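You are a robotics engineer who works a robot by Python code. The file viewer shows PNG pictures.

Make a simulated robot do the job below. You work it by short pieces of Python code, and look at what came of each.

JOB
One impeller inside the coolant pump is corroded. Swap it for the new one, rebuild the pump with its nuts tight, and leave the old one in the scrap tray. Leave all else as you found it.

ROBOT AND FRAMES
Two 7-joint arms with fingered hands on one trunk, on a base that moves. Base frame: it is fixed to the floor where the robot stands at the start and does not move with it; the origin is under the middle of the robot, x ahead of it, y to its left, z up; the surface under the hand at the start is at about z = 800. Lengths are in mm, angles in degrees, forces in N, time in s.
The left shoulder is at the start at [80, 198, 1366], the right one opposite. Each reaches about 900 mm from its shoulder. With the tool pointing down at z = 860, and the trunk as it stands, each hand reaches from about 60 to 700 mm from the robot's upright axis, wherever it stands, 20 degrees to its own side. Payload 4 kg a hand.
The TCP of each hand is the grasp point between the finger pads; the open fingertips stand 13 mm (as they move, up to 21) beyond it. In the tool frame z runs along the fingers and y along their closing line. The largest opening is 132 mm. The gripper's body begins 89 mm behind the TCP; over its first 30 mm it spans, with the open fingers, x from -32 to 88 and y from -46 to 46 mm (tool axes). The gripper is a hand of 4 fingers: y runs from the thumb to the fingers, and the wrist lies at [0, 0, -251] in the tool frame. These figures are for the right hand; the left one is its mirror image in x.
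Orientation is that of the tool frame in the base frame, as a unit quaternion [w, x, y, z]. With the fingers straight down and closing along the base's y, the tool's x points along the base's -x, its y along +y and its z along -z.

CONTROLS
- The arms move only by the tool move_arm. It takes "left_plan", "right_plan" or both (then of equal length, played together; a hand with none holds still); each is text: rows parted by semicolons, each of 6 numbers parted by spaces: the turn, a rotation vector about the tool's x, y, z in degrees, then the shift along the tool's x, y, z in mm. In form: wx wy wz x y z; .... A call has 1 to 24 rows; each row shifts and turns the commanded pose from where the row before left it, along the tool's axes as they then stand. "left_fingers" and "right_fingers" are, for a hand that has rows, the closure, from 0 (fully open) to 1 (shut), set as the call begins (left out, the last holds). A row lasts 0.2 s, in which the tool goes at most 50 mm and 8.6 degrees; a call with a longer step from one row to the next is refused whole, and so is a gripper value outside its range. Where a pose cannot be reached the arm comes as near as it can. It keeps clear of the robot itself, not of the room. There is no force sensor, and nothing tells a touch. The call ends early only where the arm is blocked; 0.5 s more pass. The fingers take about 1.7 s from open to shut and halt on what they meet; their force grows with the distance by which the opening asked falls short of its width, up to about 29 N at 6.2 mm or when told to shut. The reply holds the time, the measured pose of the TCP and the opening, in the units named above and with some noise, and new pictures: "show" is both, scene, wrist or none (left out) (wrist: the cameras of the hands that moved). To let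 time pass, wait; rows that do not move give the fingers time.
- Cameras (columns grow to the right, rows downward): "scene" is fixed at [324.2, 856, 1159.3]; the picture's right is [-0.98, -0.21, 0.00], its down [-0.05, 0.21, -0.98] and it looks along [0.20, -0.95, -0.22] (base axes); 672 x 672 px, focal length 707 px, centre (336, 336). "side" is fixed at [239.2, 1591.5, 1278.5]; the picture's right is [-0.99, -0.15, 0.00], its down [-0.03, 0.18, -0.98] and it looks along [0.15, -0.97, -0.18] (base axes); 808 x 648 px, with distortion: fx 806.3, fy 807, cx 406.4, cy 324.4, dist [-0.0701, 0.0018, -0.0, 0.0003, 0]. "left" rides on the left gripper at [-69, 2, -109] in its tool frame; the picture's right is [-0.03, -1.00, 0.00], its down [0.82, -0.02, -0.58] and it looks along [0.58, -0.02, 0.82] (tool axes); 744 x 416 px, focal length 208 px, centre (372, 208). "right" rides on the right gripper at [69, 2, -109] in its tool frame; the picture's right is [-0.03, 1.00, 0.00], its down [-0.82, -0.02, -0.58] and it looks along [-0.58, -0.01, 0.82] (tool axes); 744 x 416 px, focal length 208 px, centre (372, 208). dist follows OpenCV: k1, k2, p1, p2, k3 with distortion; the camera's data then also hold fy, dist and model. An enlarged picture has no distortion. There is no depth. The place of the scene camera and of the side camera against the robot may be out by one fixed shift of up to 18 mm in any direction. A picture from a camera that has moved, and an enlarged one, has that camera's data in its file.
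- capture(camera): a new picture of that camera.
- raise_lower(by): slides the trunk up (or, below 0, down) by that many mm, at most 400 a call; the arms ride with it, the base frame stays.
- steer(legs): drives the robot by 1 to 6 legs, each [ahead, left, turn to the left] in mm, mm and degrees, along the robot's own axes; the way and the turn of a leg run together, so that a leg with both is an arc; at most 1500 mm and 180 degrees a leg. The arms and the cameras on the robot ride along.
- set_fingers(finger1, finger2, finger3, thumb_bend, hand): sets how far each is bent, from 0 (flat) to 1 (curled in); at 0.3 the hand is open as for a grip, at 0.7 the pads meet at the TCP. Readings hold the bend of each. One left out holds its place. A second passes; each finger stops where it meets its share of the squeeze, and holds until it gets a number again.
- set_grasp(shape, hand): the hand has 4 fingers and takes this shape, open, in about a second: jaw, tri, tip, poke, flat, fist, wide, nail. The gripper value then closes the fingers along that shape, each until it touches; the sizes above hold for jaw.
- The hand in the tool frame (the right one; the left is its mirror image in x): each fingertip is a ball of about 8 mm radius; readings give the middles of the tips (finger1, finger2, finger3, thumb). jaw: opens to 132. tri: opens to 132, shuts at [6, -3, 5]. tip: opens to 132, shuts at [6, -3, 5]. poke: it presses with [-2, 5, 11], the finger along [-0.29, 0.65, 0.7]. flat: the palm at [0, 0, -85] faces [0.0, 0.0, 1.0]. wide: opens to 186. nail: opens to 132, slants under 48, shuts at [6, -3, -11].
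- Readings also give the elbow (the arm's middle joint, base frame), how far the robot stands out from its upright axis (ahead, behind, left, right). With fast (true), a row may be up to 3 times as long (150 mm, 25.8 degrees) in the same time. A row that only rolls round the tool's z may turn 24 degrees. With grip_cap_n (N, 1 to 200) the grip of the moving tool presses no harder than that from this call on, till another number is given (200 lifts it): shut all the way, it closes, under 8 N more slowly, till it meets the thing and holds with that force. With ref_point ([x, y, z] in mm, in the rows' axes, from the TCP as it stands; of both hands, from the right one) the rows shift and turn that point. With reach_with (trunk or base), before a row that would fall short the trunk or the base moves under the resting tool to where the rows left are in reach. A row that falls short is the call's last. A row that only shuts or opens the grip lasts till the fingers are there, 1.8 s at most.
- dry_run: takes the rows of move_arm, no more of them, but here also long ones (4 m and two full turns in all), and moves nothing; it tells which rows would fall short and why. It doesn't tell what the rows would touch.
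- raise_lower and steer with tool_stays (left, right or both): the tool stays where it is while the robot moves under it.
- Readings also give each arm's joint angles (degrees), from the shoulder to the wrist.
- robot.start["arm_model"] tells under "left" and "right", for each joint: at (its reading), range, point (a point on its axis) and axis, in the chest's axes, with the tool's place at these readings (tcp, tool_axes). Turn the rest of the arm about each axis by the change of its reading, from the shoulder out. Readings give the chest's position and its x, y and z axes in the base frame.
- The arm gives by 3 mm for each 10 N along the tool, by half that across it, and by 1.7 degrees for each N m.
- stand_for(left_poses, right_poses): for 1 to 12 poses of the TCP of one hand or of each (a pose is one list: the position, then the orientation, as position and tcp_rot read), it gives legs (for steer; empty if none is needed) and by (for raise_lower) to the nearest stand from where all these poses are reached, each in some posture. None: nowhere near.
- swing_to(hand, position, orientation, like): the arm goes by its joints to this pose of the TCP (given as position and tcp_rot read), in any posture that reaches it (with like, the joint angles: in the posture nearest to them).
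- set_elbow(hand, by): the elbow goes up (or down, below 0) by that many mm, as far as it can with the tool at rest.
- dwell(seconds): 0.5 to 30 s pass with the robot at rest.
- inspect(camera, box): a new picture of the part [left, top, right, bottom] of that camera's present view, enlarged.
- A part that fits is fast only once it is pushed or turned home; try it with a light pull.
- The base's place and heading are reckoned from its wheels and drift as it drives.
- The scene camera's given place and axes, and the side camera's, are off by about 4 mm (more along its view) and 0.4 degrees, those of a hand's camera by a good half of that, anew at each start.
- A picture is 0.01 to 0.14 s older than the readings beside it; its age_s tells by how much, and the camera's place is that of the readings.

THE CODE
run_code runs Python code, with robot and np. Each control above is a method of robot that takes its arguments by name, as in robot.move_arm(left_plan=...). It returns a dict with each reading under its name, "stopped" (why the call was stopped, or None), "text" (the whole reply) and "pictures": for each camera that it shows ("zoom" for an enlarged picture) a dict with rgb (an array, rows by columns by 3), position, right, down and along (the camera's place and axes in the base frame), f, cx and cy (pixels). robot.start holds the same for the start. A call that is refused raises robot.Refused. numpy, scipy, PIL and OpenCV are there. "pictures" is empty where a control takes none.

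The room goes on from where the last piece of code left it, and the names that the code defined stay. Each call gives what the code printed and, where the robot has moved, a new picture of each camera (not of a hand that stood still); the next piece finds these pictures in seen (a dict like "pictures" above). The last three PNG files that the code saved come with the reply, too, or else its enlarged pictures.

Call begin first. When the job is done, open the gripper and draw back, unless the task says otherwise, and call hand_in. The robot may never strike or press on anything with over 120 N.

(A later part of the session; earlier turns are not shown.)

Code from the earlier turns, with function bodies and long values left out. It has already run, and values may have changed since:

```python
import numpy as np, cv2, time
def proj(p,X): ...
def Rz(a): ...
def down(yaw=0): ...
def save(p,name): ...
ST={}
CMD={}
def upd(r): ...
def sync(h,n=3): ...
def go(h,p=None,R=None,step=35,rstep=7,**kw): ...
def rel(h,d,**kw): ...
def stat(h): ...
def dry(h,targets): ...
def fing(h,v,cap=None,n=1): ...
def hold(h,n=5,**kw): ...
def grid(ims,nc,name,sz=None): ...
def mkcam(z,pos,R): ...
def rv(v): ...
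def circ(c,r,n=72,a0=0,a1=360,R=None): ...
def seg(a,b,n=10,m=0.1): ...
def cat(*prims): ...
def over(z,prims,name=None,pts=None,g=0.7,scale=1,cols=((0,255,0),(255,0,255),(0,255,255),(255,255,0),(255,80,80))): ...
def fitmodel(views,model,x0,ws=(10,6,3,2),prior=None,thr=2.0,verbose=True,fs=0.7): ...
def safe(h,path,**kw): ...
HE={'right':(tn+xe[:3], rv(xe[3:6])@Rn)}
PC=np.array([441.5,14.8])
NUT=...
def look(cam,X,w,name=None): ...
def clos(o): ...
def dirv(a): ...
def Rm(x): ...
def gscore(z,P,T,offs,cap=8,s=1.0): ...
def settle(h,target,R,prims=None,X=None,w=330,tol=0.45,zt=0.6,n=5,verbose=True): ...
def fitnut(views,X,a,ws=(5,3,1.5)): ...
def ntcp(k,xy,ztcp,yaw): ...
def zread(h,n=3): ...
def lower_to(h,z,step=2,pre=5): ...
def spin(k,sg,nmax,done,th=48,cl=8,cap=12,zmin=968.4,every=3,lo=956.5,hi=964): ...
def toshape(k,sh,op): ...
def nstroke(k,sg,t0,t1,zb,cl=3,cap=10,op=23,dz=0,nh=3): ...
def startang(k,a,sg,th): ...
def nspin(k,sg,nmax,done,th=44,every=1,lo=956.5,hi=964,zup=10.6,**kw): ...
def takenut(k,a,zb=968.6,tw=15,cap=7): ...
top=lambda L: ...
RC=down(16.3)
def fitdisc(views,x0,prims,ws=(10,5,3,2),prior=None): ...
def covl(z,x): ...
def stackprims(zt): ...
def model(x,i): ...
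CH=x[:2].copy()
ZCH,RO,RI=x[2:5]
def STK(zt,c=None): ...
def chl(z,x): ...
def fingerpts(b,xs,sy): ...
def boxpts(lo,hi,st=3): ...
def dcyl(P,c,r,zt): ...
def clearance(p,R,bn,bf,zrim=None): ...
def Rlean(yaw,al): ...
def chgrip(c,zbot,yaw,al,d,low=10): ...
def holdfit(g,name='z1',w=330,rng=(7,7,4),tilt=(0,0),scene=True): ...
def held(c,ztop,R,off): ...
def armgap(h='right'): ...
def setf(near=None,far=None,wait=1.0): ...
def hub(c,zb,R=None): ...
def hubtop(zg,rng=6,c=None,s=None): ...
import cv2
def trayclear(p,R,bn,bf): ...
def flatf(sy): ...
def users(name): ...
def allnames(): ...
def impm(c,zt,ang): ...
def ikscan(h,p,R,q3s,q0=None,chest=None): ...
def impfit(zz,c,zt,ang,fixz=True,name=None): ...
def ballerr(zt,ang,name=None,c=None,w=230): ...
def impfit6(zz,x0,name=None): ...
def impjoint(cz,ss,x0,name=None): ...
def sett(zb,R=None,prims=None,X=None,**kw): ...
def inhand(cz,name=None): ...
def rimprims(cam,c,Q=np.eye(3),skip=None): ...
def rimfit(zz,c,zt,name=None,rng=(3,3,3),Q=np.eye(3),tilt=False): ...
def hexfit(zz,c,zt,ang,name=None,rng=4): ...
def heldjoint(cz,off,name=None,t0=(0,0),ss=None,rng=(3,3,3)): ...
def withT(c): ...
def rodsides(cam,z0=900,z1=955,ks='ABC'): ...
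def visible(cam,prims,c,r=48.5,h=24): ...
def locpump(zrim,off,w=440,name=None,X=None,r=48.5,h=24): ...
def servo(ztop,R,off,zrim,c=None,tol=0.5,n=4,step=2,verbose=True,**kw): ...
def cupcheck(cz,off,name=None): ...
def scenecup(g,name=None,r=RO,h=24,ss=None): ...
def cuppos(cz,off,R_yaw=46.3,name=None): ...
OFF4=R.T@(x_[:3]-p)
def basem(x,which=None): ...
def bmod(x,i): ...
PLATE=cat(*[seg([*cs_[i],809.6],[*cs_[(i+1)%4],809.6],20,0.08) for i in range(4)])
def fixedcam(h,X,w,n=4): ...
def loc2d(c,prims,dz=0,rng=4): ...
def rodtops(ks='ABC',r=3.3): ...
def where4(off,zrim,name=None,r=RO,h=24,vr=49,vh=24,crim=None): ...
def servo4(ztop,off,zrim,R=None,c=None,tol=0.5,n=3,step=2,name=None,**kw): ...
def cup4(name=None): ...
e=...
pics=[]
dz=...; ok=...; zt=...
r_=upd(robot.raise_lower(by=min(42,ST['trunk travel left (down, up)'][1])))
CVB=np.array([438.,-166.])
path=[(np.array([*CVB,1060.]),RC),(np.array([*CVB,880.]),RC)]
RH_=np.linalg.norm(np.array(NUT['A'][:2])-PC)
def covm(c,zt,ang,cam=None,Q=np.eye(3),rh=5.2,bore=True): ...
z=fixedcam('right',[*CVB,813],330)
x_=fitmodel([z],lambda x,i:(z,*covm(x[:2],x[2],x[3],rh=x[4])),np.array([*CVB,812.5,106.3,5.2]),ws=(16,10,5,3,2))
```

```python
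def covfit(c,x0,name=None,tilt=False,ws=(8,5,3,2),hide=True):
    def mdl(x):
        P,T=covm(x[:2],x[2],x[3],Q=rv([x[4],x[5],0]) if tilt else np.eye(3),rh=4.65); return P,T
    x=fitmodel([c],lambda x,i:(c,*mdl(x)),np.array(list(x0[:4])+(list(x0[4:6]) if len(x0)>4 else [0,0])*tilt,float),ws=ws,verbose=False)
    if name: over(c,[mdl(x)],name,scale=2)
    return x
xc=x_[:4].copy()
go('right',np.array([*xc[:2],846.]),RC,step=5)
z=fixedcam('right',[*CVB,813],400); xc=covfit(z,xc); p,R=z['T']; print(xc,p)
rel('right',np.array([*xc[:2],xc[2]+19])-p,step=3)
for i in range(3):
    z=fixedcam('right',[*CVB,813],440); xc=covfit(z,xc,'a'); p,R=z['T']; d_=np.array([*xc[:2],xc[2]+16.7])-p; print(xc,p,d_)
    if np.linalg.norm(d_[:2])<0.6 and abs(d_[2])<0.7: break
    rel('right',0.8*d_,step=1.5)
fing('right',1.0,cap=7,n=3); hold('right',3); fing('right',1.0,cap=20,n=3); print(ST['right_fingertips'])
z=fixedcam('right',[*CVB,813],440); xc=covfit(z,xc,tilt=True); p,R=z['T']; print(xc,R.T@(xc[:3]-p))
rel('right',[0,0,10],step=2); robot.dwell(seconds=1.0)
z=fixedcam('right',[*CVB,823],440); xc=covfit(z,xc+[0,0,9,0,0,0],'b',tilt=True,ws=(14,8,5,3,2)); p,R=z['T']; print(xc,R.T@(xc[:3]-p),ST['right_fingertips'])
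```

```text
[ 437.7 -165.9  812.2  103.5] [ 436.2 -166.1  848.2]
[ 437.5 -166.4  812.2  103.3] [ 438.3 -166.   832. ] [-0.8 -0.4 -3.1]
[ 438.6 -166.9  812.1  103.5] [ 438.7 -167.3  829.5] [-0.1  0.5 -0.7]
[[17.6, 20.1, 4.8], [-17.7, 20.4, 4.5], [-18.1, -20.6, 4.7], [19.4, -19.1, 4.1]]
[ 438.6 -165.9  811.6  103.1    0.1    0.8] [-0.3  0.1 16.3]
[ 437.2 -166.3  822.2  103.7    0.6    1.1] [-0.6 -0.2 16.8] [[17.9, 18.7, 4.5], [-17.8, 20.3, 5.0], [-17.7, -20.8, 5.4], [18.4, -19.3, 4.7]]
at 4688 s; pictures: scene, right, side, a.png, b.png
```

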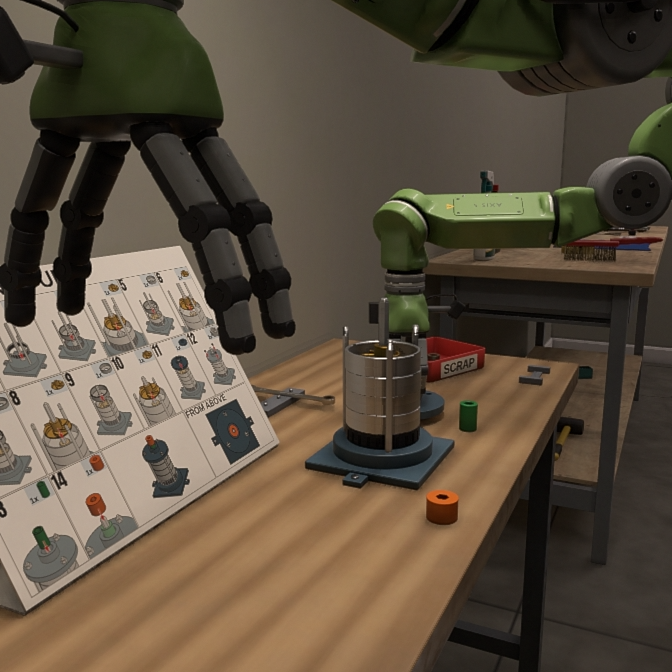

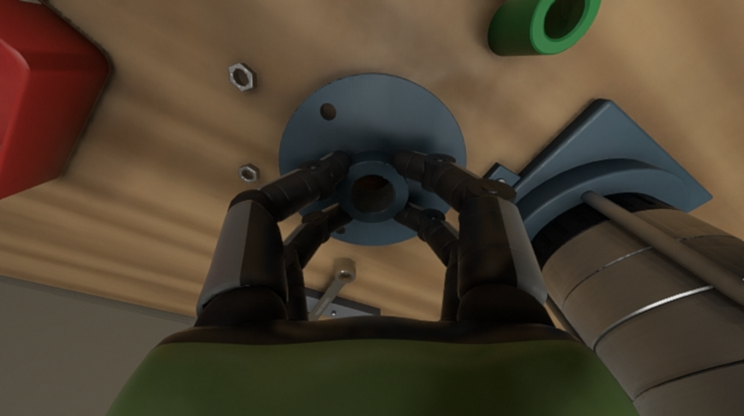

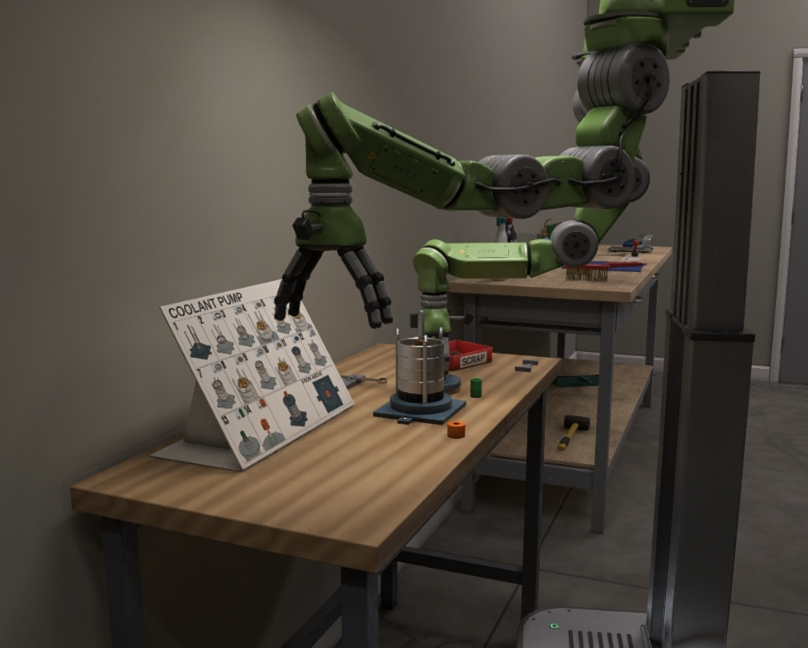

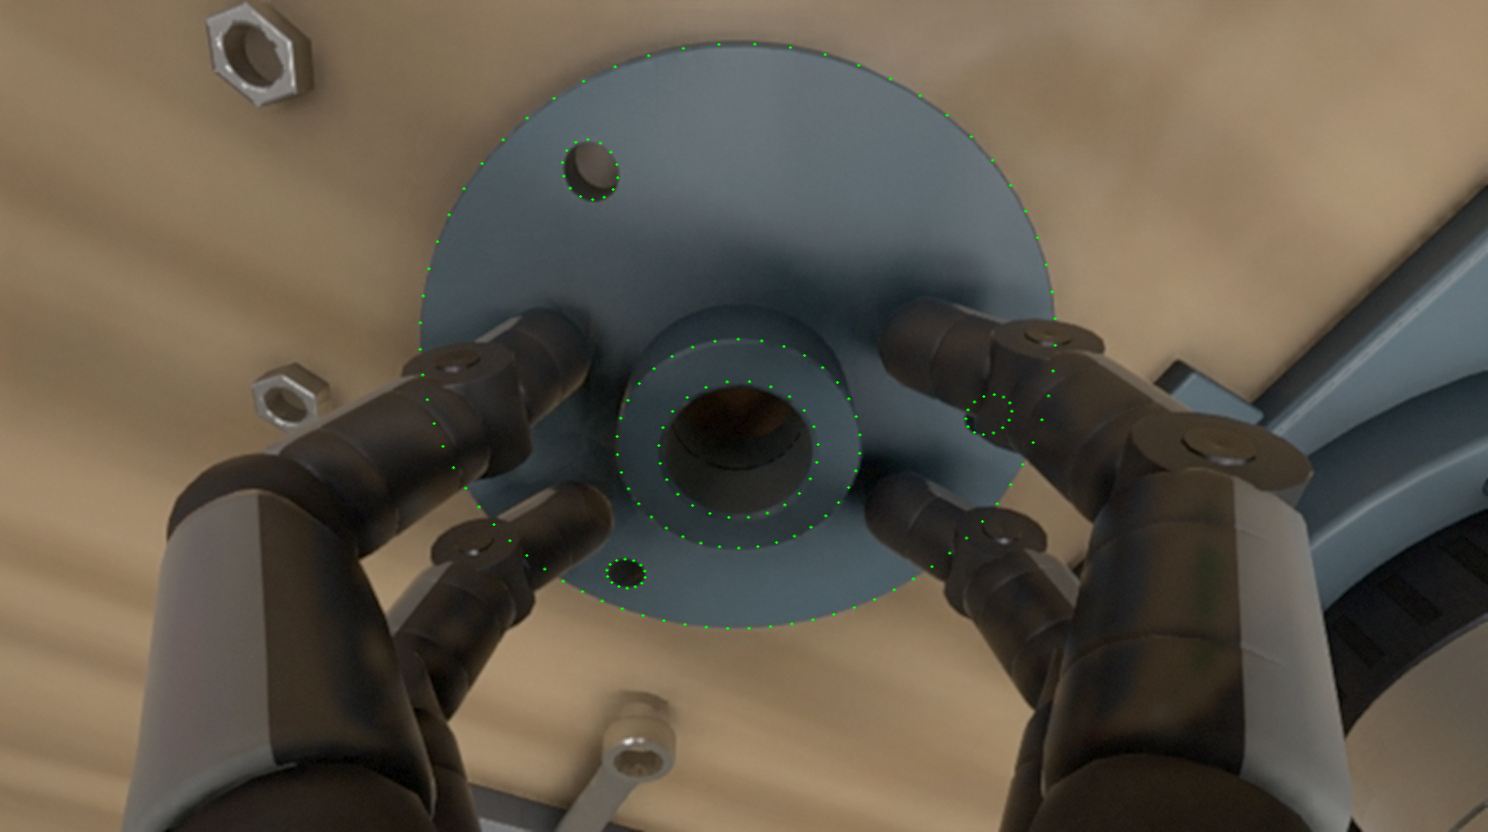

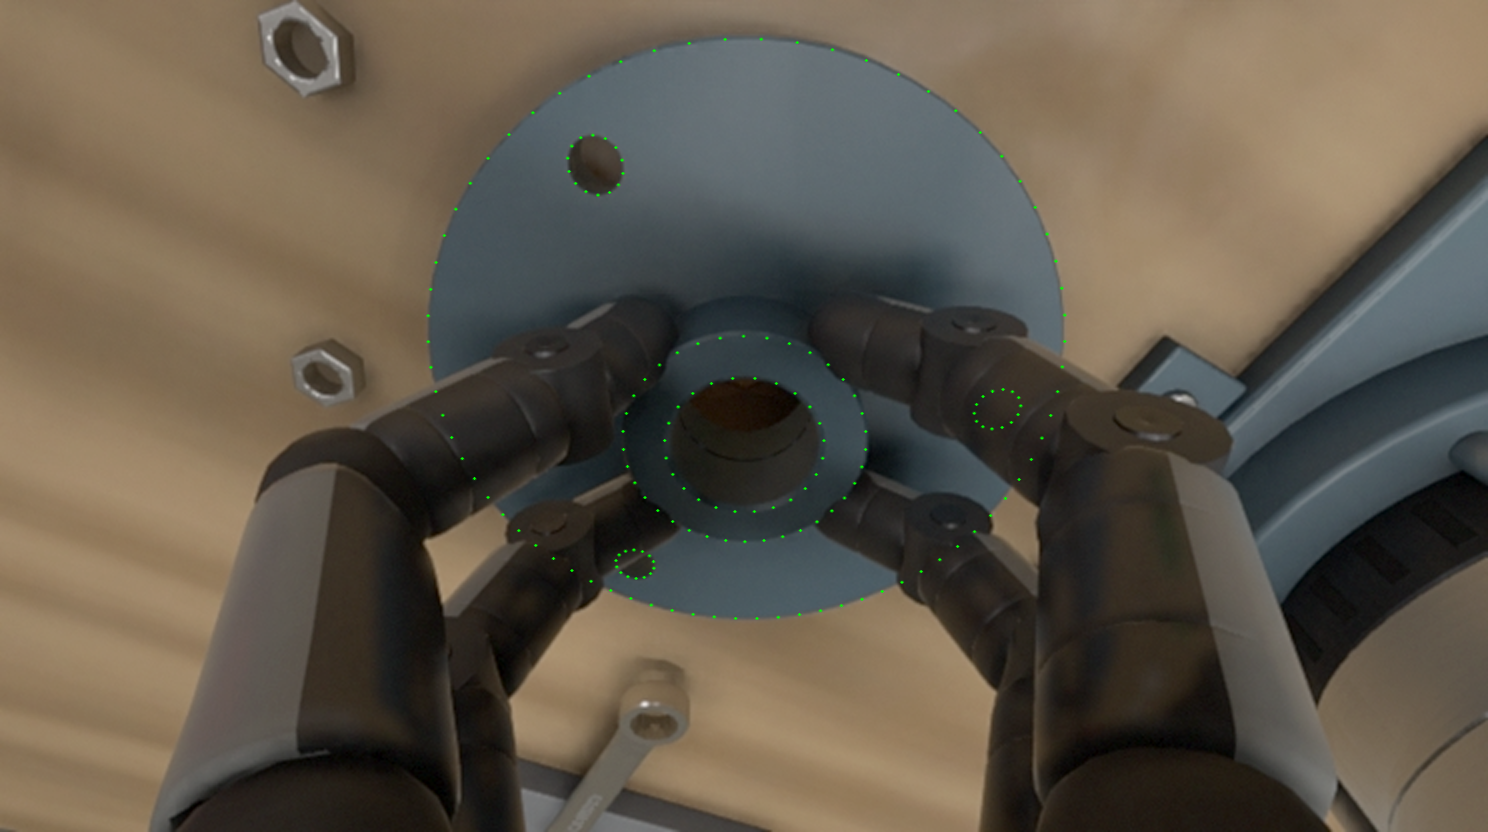

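```python
rel('right',[0,0,25],step=4); robot.dwell(seconds=2.0)
z=fixedcam('right',[*CVB,850],440); xc=covfit(z,xc+[0,0,25,0,0,0],tilt=True); p,R=z['T']; OFFV=R.T@(xc[:3]-p); print(xc,OFFV,ST['right_fingertips'])
assert OFFV[2]<18.5
RV=down(19.0)
path=[(np.array([*CVB,1058.]),RC),held(PC,1041,RV,OFFV)]
safe('right',path,step=10,rstep=1); sync('right',5); stat('right')
z=fixedcam('right',[*PC,1030],440); p,R=z['T']; g=p+R@OFFV; xc=covfit(z,[*g,106.3,xc[4],xc[5]],'a',tilt=True); print(xc,R.T@(xc[:3]-p))
s=look('scene',[*PC,1010],150); over(s,[cat(circ(xc[:3],63.4,60),circ(xc[:3]-[0,0,13],63.4,60))],'b',scale=2)
```

```text
[ 437.7 -166.3  847.1  103.7    0.7    0.9] [-0.5 -0.2 16.9] [[17.9, 18.7, 4.5], [-17.8, 20.3, 5.0], [-17.7, -20.8, 5.4], [18.4, -19.3, 4.7]]
right pos [ 440.7   15.6 1061. ] err [-0.2 -0.1 -0.1] [ 0. -0. -0.] open 25.8 q [-30.6, -14.3, 74.7, 54.5, 115.2, 153.3, 37.1] chest 1432.2 t 4706.0
[ 441.4   15.6 1043.7  106.5    0.2    1.8] [-0.7 -0.2 17.3]
at 4708 s; pictures: scene, right, side, a.png, b.png
```

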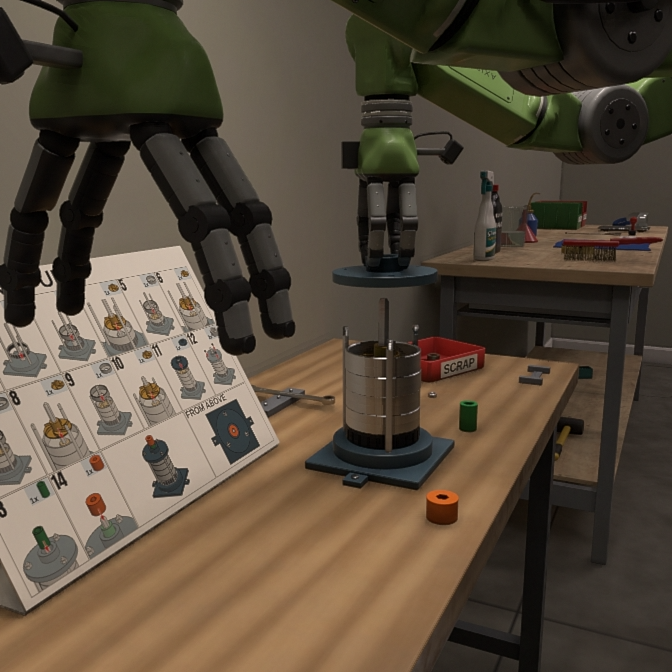

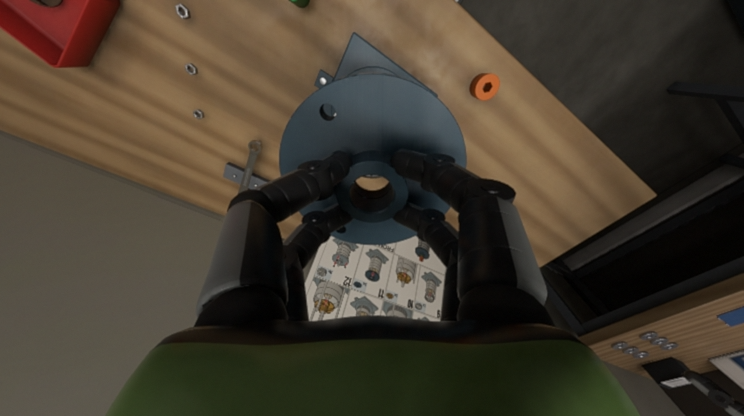

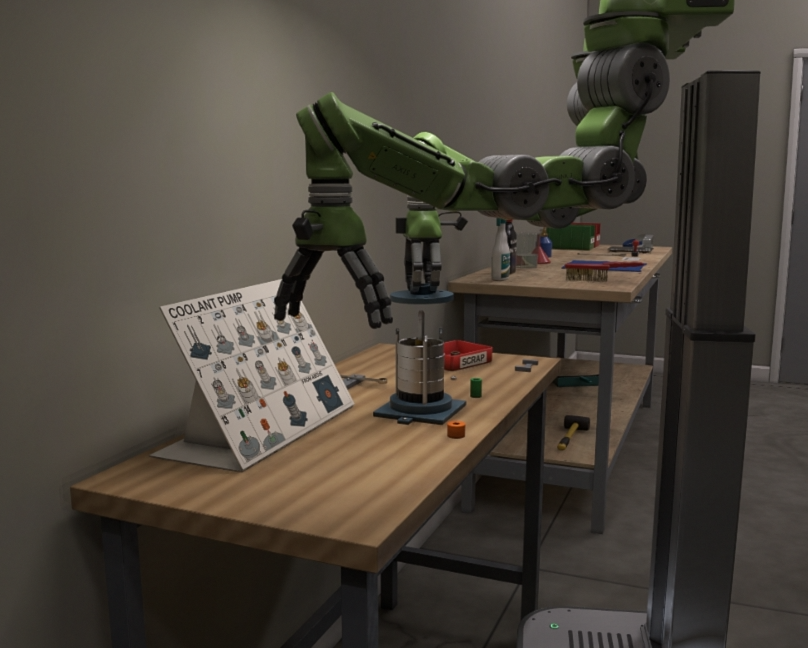

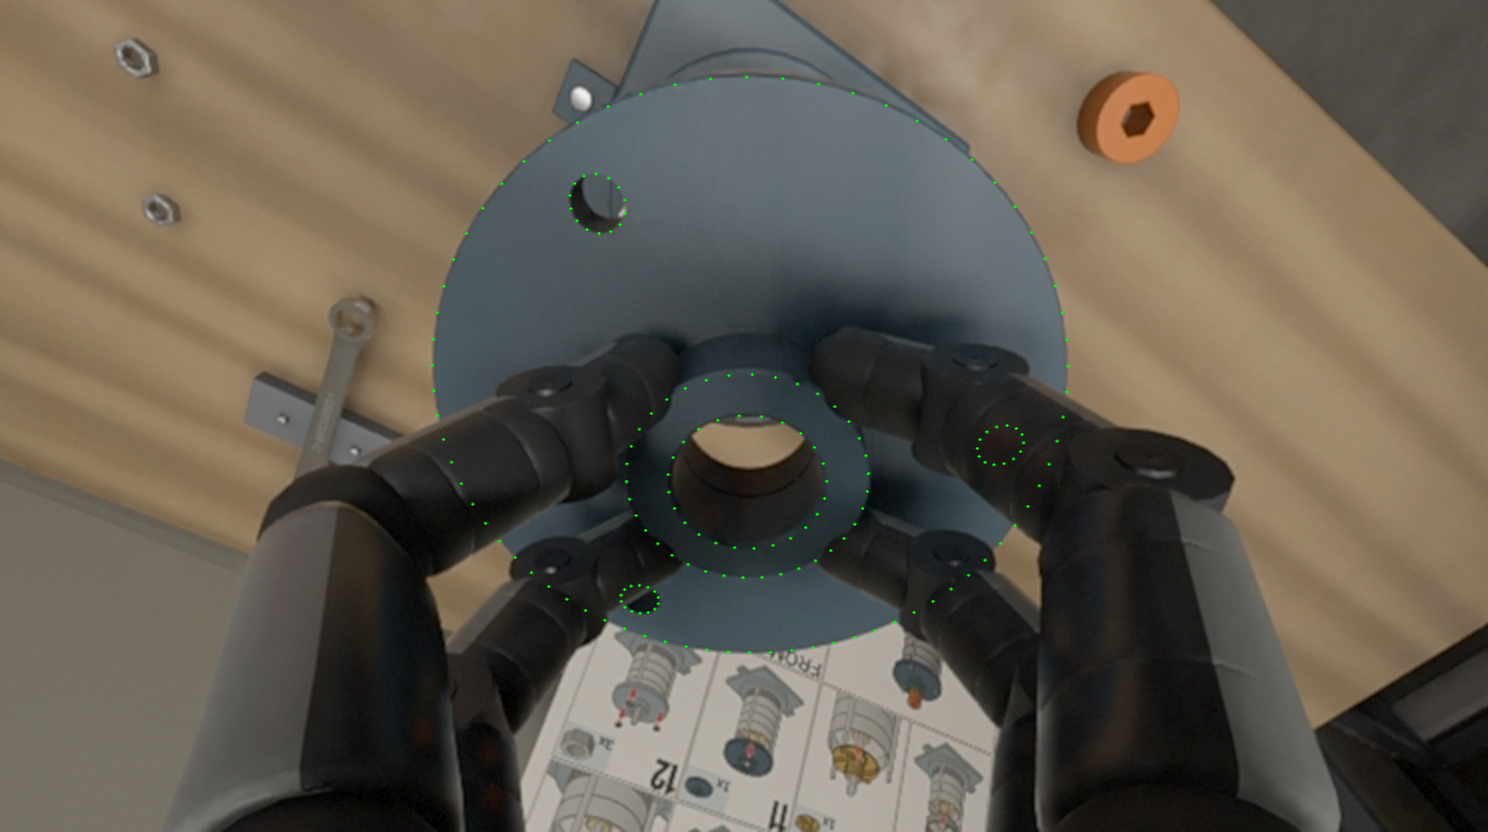

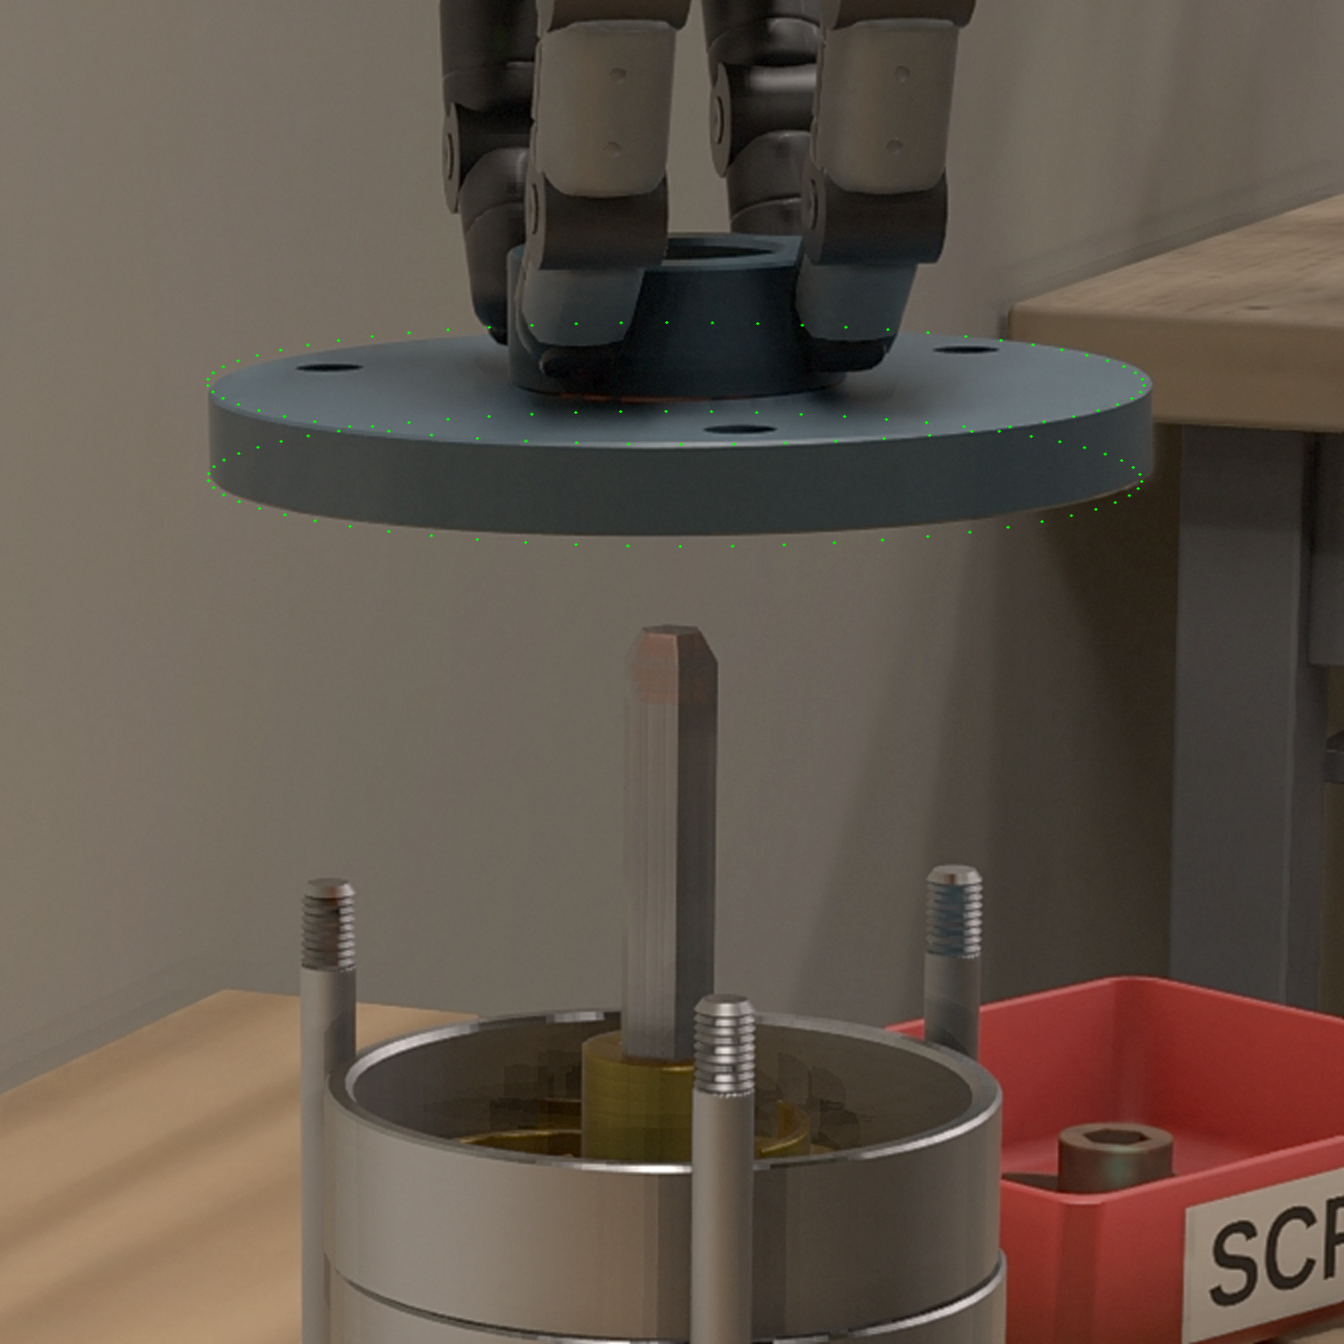

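```python
OFFV=np.array([-0.6,-0.2,17.2]); RV=rv([-0.4,-1.3,0])@down(18.9)
go('right',*held(PC,1030,RV,OFFV),step=3,rstep=0.4); go('right',*held(PC,986,RV,OFFV),step=3)
def covscene(ss,x,name=None):
    """fit lateral shift, height, yaw and tilt in the scene view; x along the view is kept"""
    v_=ss['position'][:2]-x[:2]; a=np.degrees(np.arctan2(v_[1],v_[0])); lat=dirv(a-90)[:2]
    def mdl(y):
        L=[circ([0,0,-0.2],63.4,40,a-88,a+88),circ([0,0,-0.2],63.4,8,a+92,a+130),circ([0,0,-0.2],63.4,8,a-130,a-92),circ([0,0,-y[5]],63.2,30,a-80,a+80)]
        L+=[seg([*(63.4*dirv(a+s_*85.8)[:2]),-1.5],[*(63.4*dirv(a+s_*85.8)[:2]),-10.5],10) for s_ in(1,-1)]
        for k in(0,120,240):
            c=[*(51.85*dirv(y[2]+k)[:2]),0]; L+=[circ(c,4.65,24)]
        P,T=cat(*L); Q=rv([y[3],y[4],0]); return P@Q.T+np.array([*(x[:2]+y[0]*lat),y[1]]),T@Q.T
    y=fitmodel([ss],lambda y,i:(ss,*mdl(y)),np.array([0,x[2],x[3],x[4],x[5],12.2]),ws=(9,5,3,2),verbose=False)
    if name: over(ss,[mdl(y),rodtops()],name,scale=2)
    return np.array([*(x[:2]+y[0]*lat),y[1],y[2],y[3],y[4]]),y[5]
def covwhere(name=None):
    c=fixedcam('right',[*(0.7*np.array(NUT['B'][:2])+0.3*PC),980],420); p,R=c['T']; g=p+R@OFFV
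    xh=covfit(c,[*g,106.3,0,0],tilt=True)
    ss=look('scene',[*PC,975],125); xs,th=covscene(ss,xh,'b' if name else None)
    if name: over(c,[covm(xh[:2],xh[2],xh[3],Q=rv([xh[4],xh[5],0]),rh=4.65),rodtops('B'),visible(c,PLATE,xh[:3],64,12)],'a',scale=2)
    return xh,xs,th,c
xh,xs,th,c_=covwhere('a'); print(xh,xs,th)
zz=look('right',[*NUT['B'][:2],975],70); t_,Rc_=HE['right']; p,R=c_['T']; zz=mkcam(zz,p+R@t_,R@Rc_)
hb=xh[:3]+rv([xh[4],xh[5],0])@np.r_[51.85*dirv(xh[3]+120)[:2],0]
over(zz,[cat(circ(hb,4.65,36),circ(hb-[0,0,12],4.65,36)),rodtops('B',3.1)],'c',scale=2); print(hb)
```

```text
[441.5  12.5 984.7 106.6   0.4   0. ] [441.4  12.5 984.  106.4  -0.   -0.7] 11.529776702831889
[405.8 -25.2 984.4]
at 4716 s; pictures: scene, right, side, b.png, a.png, c.png
```

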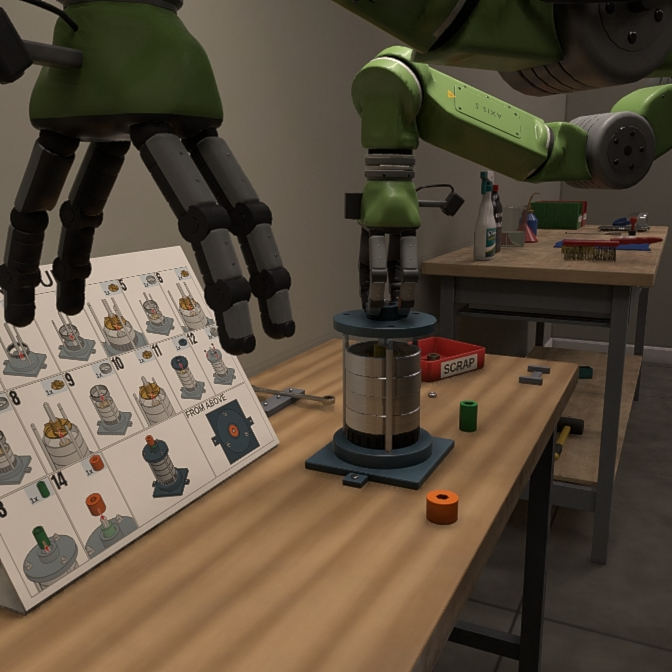

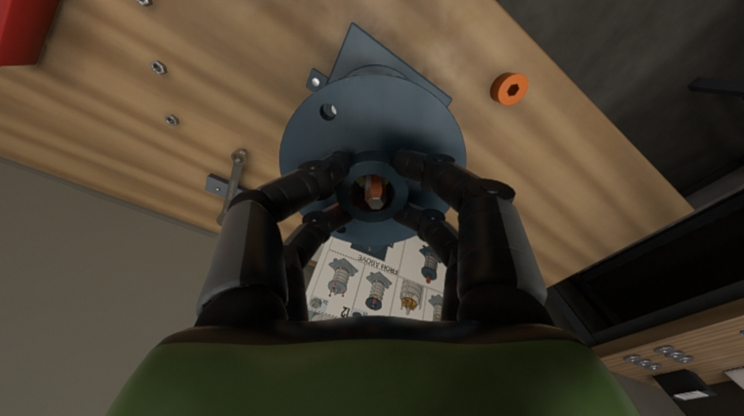

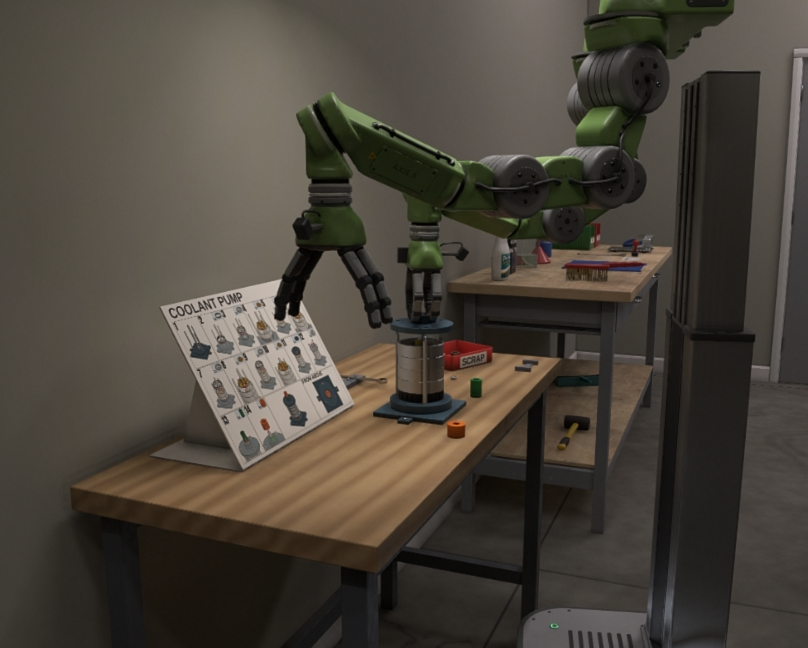

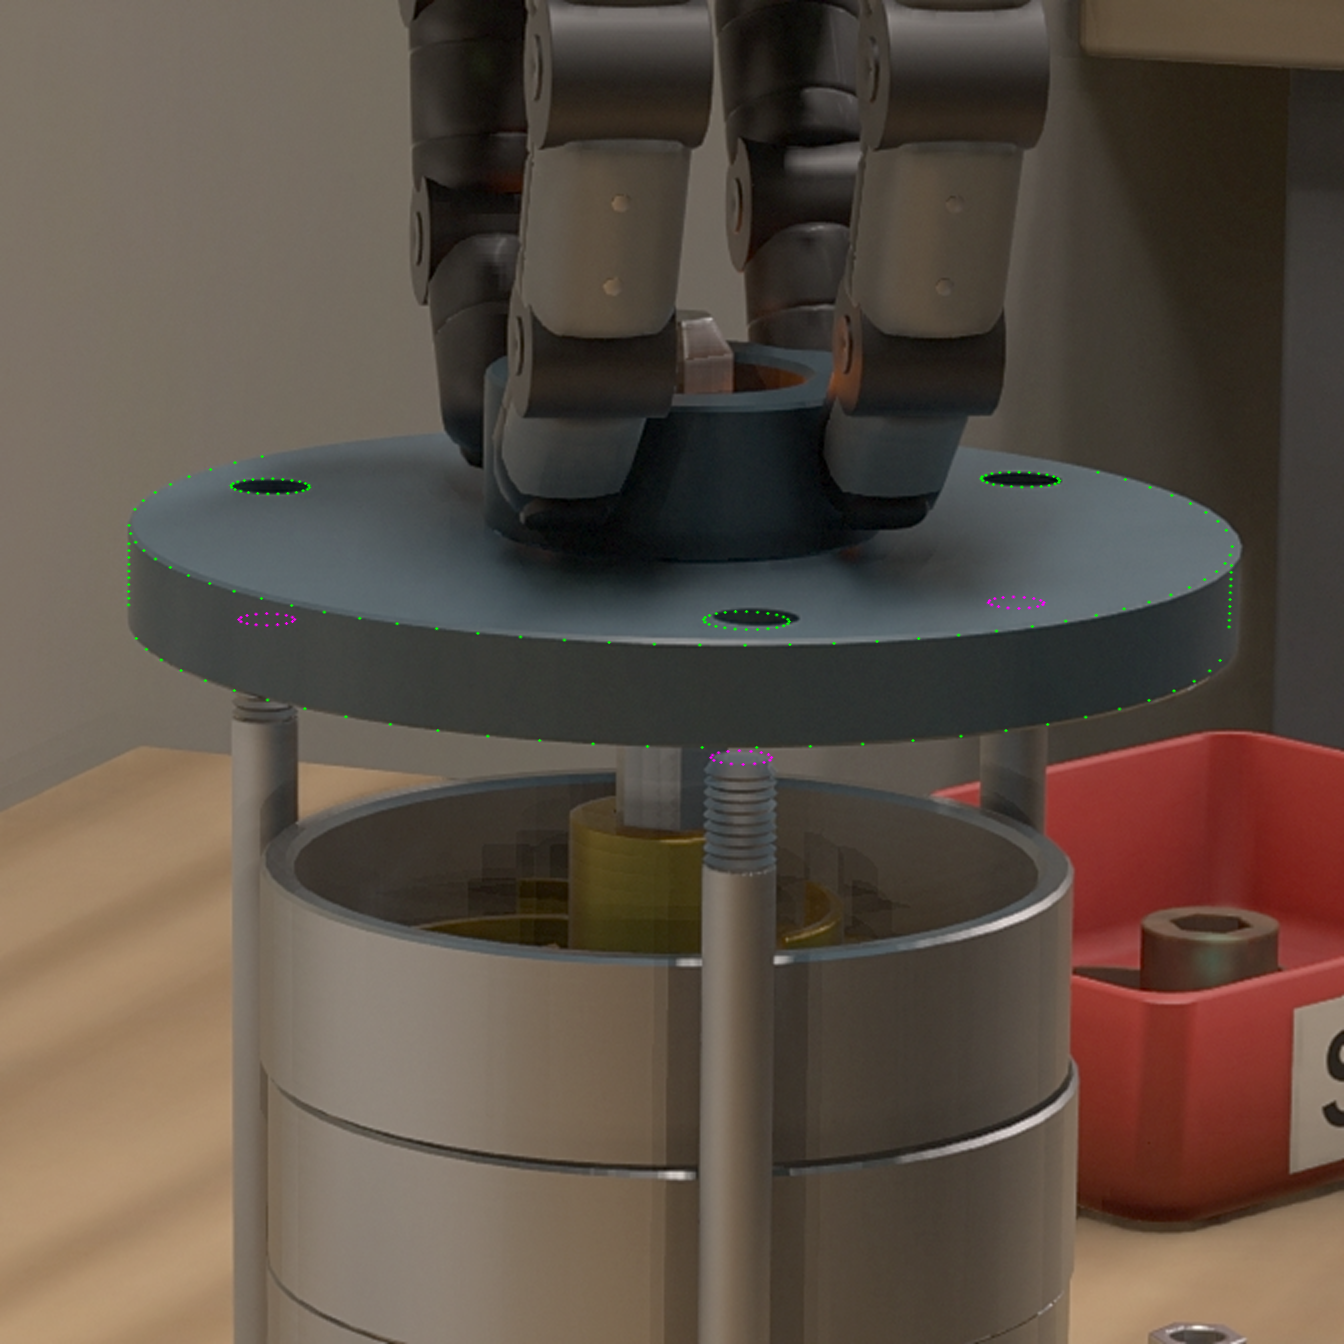

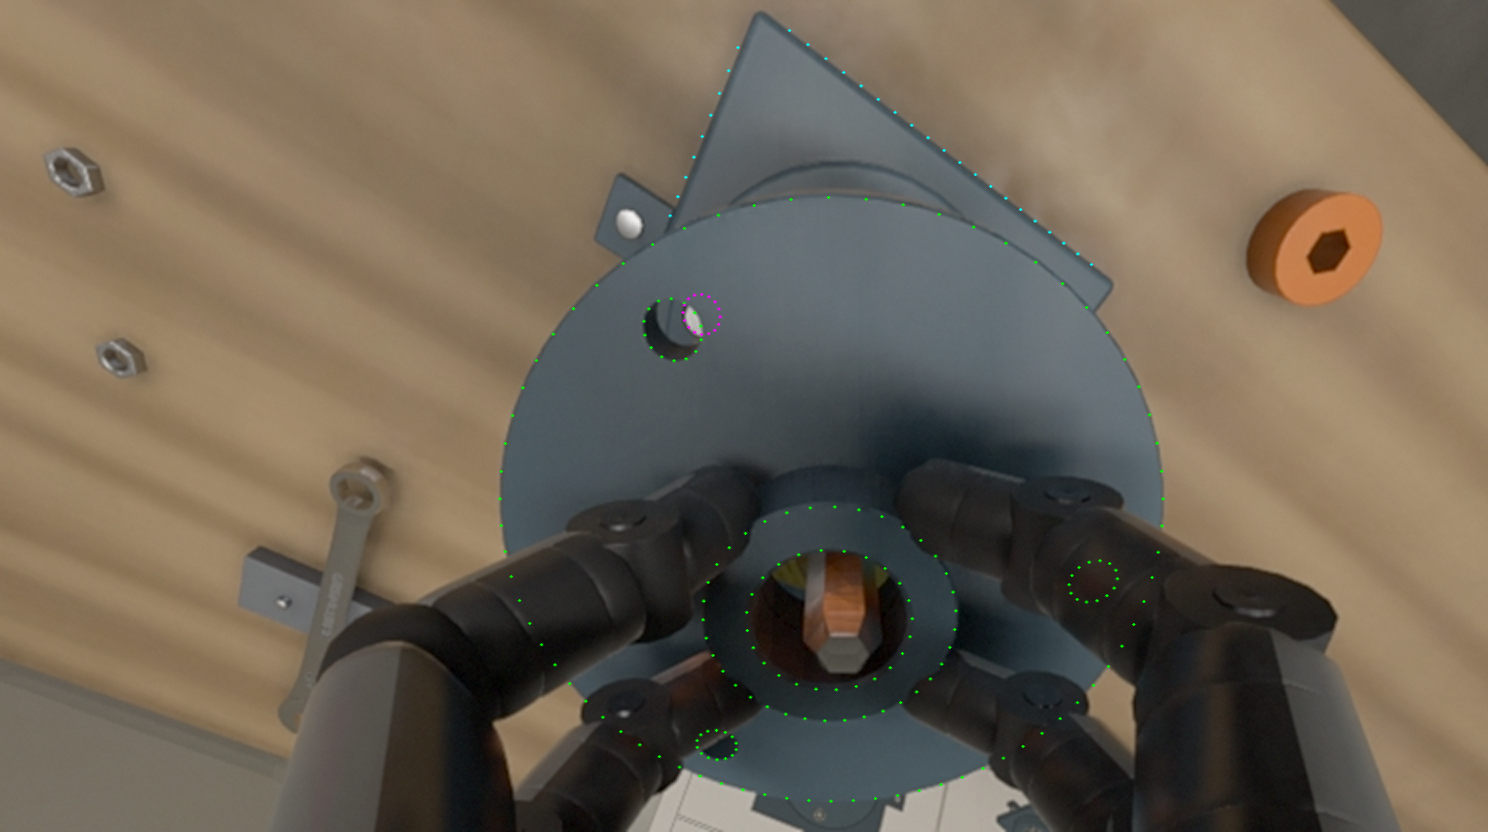

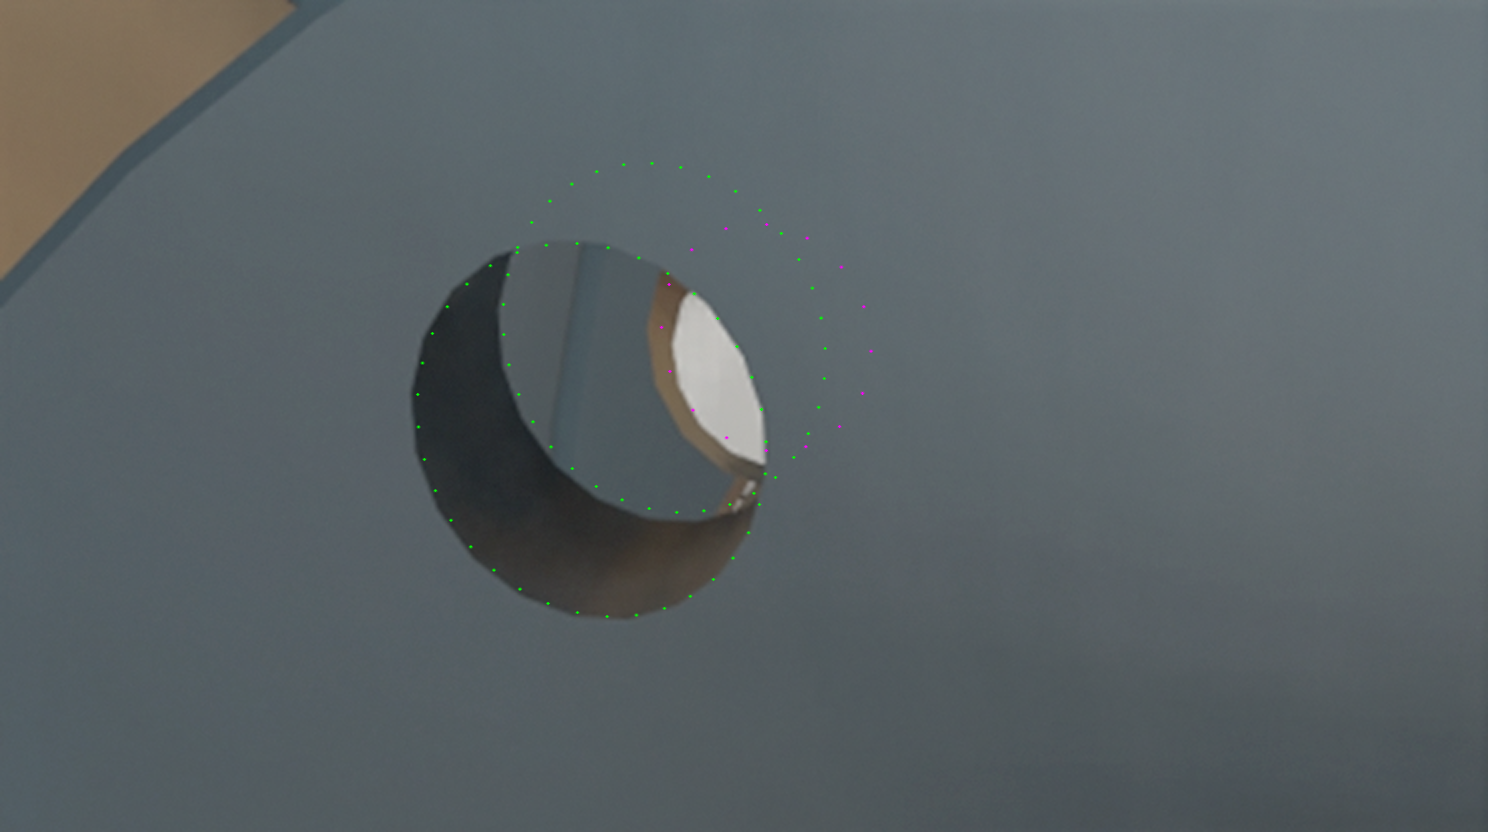

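```python
def holes_scene(ss,xs):
    out={}; G=cv2.cvtColor(ss['rgb'],cv2.COLOR_RGB2GRAY).astype(float); Q=rv([xs[4],xs[5],0])
    for k,da in zip('ABC',(0,120,240)):
        h=xs[:3]+Q@np.r_[51.85*dirv(xs[3]+da)[:2],0]; u_,v_=proj(ss,h); u0,v0=int(round(u_)),int(round(v_))
        W_=G[v0-7:v0+8,u0-30:u0+31]; thr=(np.percentile(W_,85)+np.percentile(W_,8))/2; m=np.clip((thr-W_)/3+0.5,0,1)
        uc=(m.sum(0)*(np.arange(61)+u0-30+0.5)).sum()/m.sum()
        ur,vr=proj(ss,np.array([*NUT[k][:2],h[2]])); scale=ss['f']/np.linalg.norm(h-ss['position'])
        out[k]=(uc-ur)/scale    # + = to the picture's right
    A_=np.array([[1,51.3],[1,-32.2],[1,-19.2]]); t,d=np.linalg.lstsq(A_,np.array([out[k] for k in 'ABC']),rcond=None)[0]
    return out,t,np.degrees(d)
def holeB(c,xh,name=None):
    zz=look('right',[*NUT['B'][:2],975],70); t_,Rc_=HE['right']; p,R=c['T']; zz=mkcam(zz,p+R@t_,R@Rc_)
    hb=xh[:3]+rv([xh[4],xh[5],0])@np.r_[51.85*dirv(xh[3]+120)[:2],0]
    gr=np.stack(np.meshgrid(np.arange(-2,2.01,0.08),np.arange(-2,2.01,0.08),[0],indexing='ij'),-1).reshape(-1,3)
    dh=gr[gscore(zz,*circ(hb,4.72,48),gr,cap=6).argmax()]
    P,T=circ([*NUT['B'][:2],969],2.85,64); o=zz['position']; tt=(hb[2]-o[2])/(969-o[2]); X=o+(P-o)*tt; keep=np.linalg.norm(X[:,:2]-(hb+dh)[:2],axis=1)<4.0
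    dr=gr[gscore(zz,P[keep],T[keep],gr,cap=25).argmax()] if keep.sum()>8 else np.zeros(3)
    if name: over(zz,[circ(hb+dh,4.72,36),(P+dr,T)],name,scale=2)
    return (hb+dh)[:2]-(np.array(NUT['B'][:2])+dr[:2]),dr[:2],keep.sum()
def covmeas(name=None):
    c=fixedcam('right',[*(0.7*np.array(NUT['B'][:2])+0.3*PC),980],420); p,R=c['T']; g=p+R@OFFV
    xh=covfit(c,[*g,106.3,0,0],tilt=True); ss=look('scene',[*PC,975],125); xs,th=covscene(ss,xh,'b' if name else None)
    ho,t,d=holes_scene(ss,xs); eb,dr,n=holeB(c,xh,'c' if name else None)
    # unknown: ex,ey,yaw
    rt=-dirv(8)[:2]; rows=[];rhs=[]
    for k in 'ABC':
        r_k=np.array(NUT[k][:2])-PC; tg=np.array([-r_k[1],r_k[0]]); rows.append([*rt,tg@rt]); rhs.append(ho[k])
    r_k=np.array(NUT['B'][:2])-PC; rows+= [[1,0,-r_k[1]],[0,1,r_k[0]]]; rhs+=list(eb)
    sol=np.linalg.lstsq(np.array(rows),np.array(rhs),rcond=None)[0]
    print('  hand',xh,'scene z/tilt',xs[[2,4,5]],'holes',{k:round(float(v),2) for k,v in ho.items()},'B',np.round(eb,2).tolist(),np.round(dr,2).tolist(),n,'-> e',np.round(sol[:2],2).tolist(),'yaw',round(np.degrees(sol[2]),2))
    return sol[:2],np.degrees(sol[2]),xs
def covmove(d,dyaw=0,step=1.5):
    p,R=CMD['right']; g=p+R@OFFV; R2=Rz(dyaw)@R; go('right',g+np.array(d)-R2@OFFV,R2,step=step,rstep=0.5)
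covmove([0.1,2.2,0],-0.55)
e_,dy_,xs=covmeas('a')
```

```text
hand [441.4  14.3 984.5 106.   -0.   -0.6] scene z/tilt [983.3  -0.4  -1.2] holes {'A': 0.24, 'B': 0.07, 'C': -0.02} B [-0.48, -0.61] [0.16, 0.32] 26 -> e [-0.13, -0.57] yaw -0.01
at 4719 s; pictures: scene, side, b.png, c.png
```

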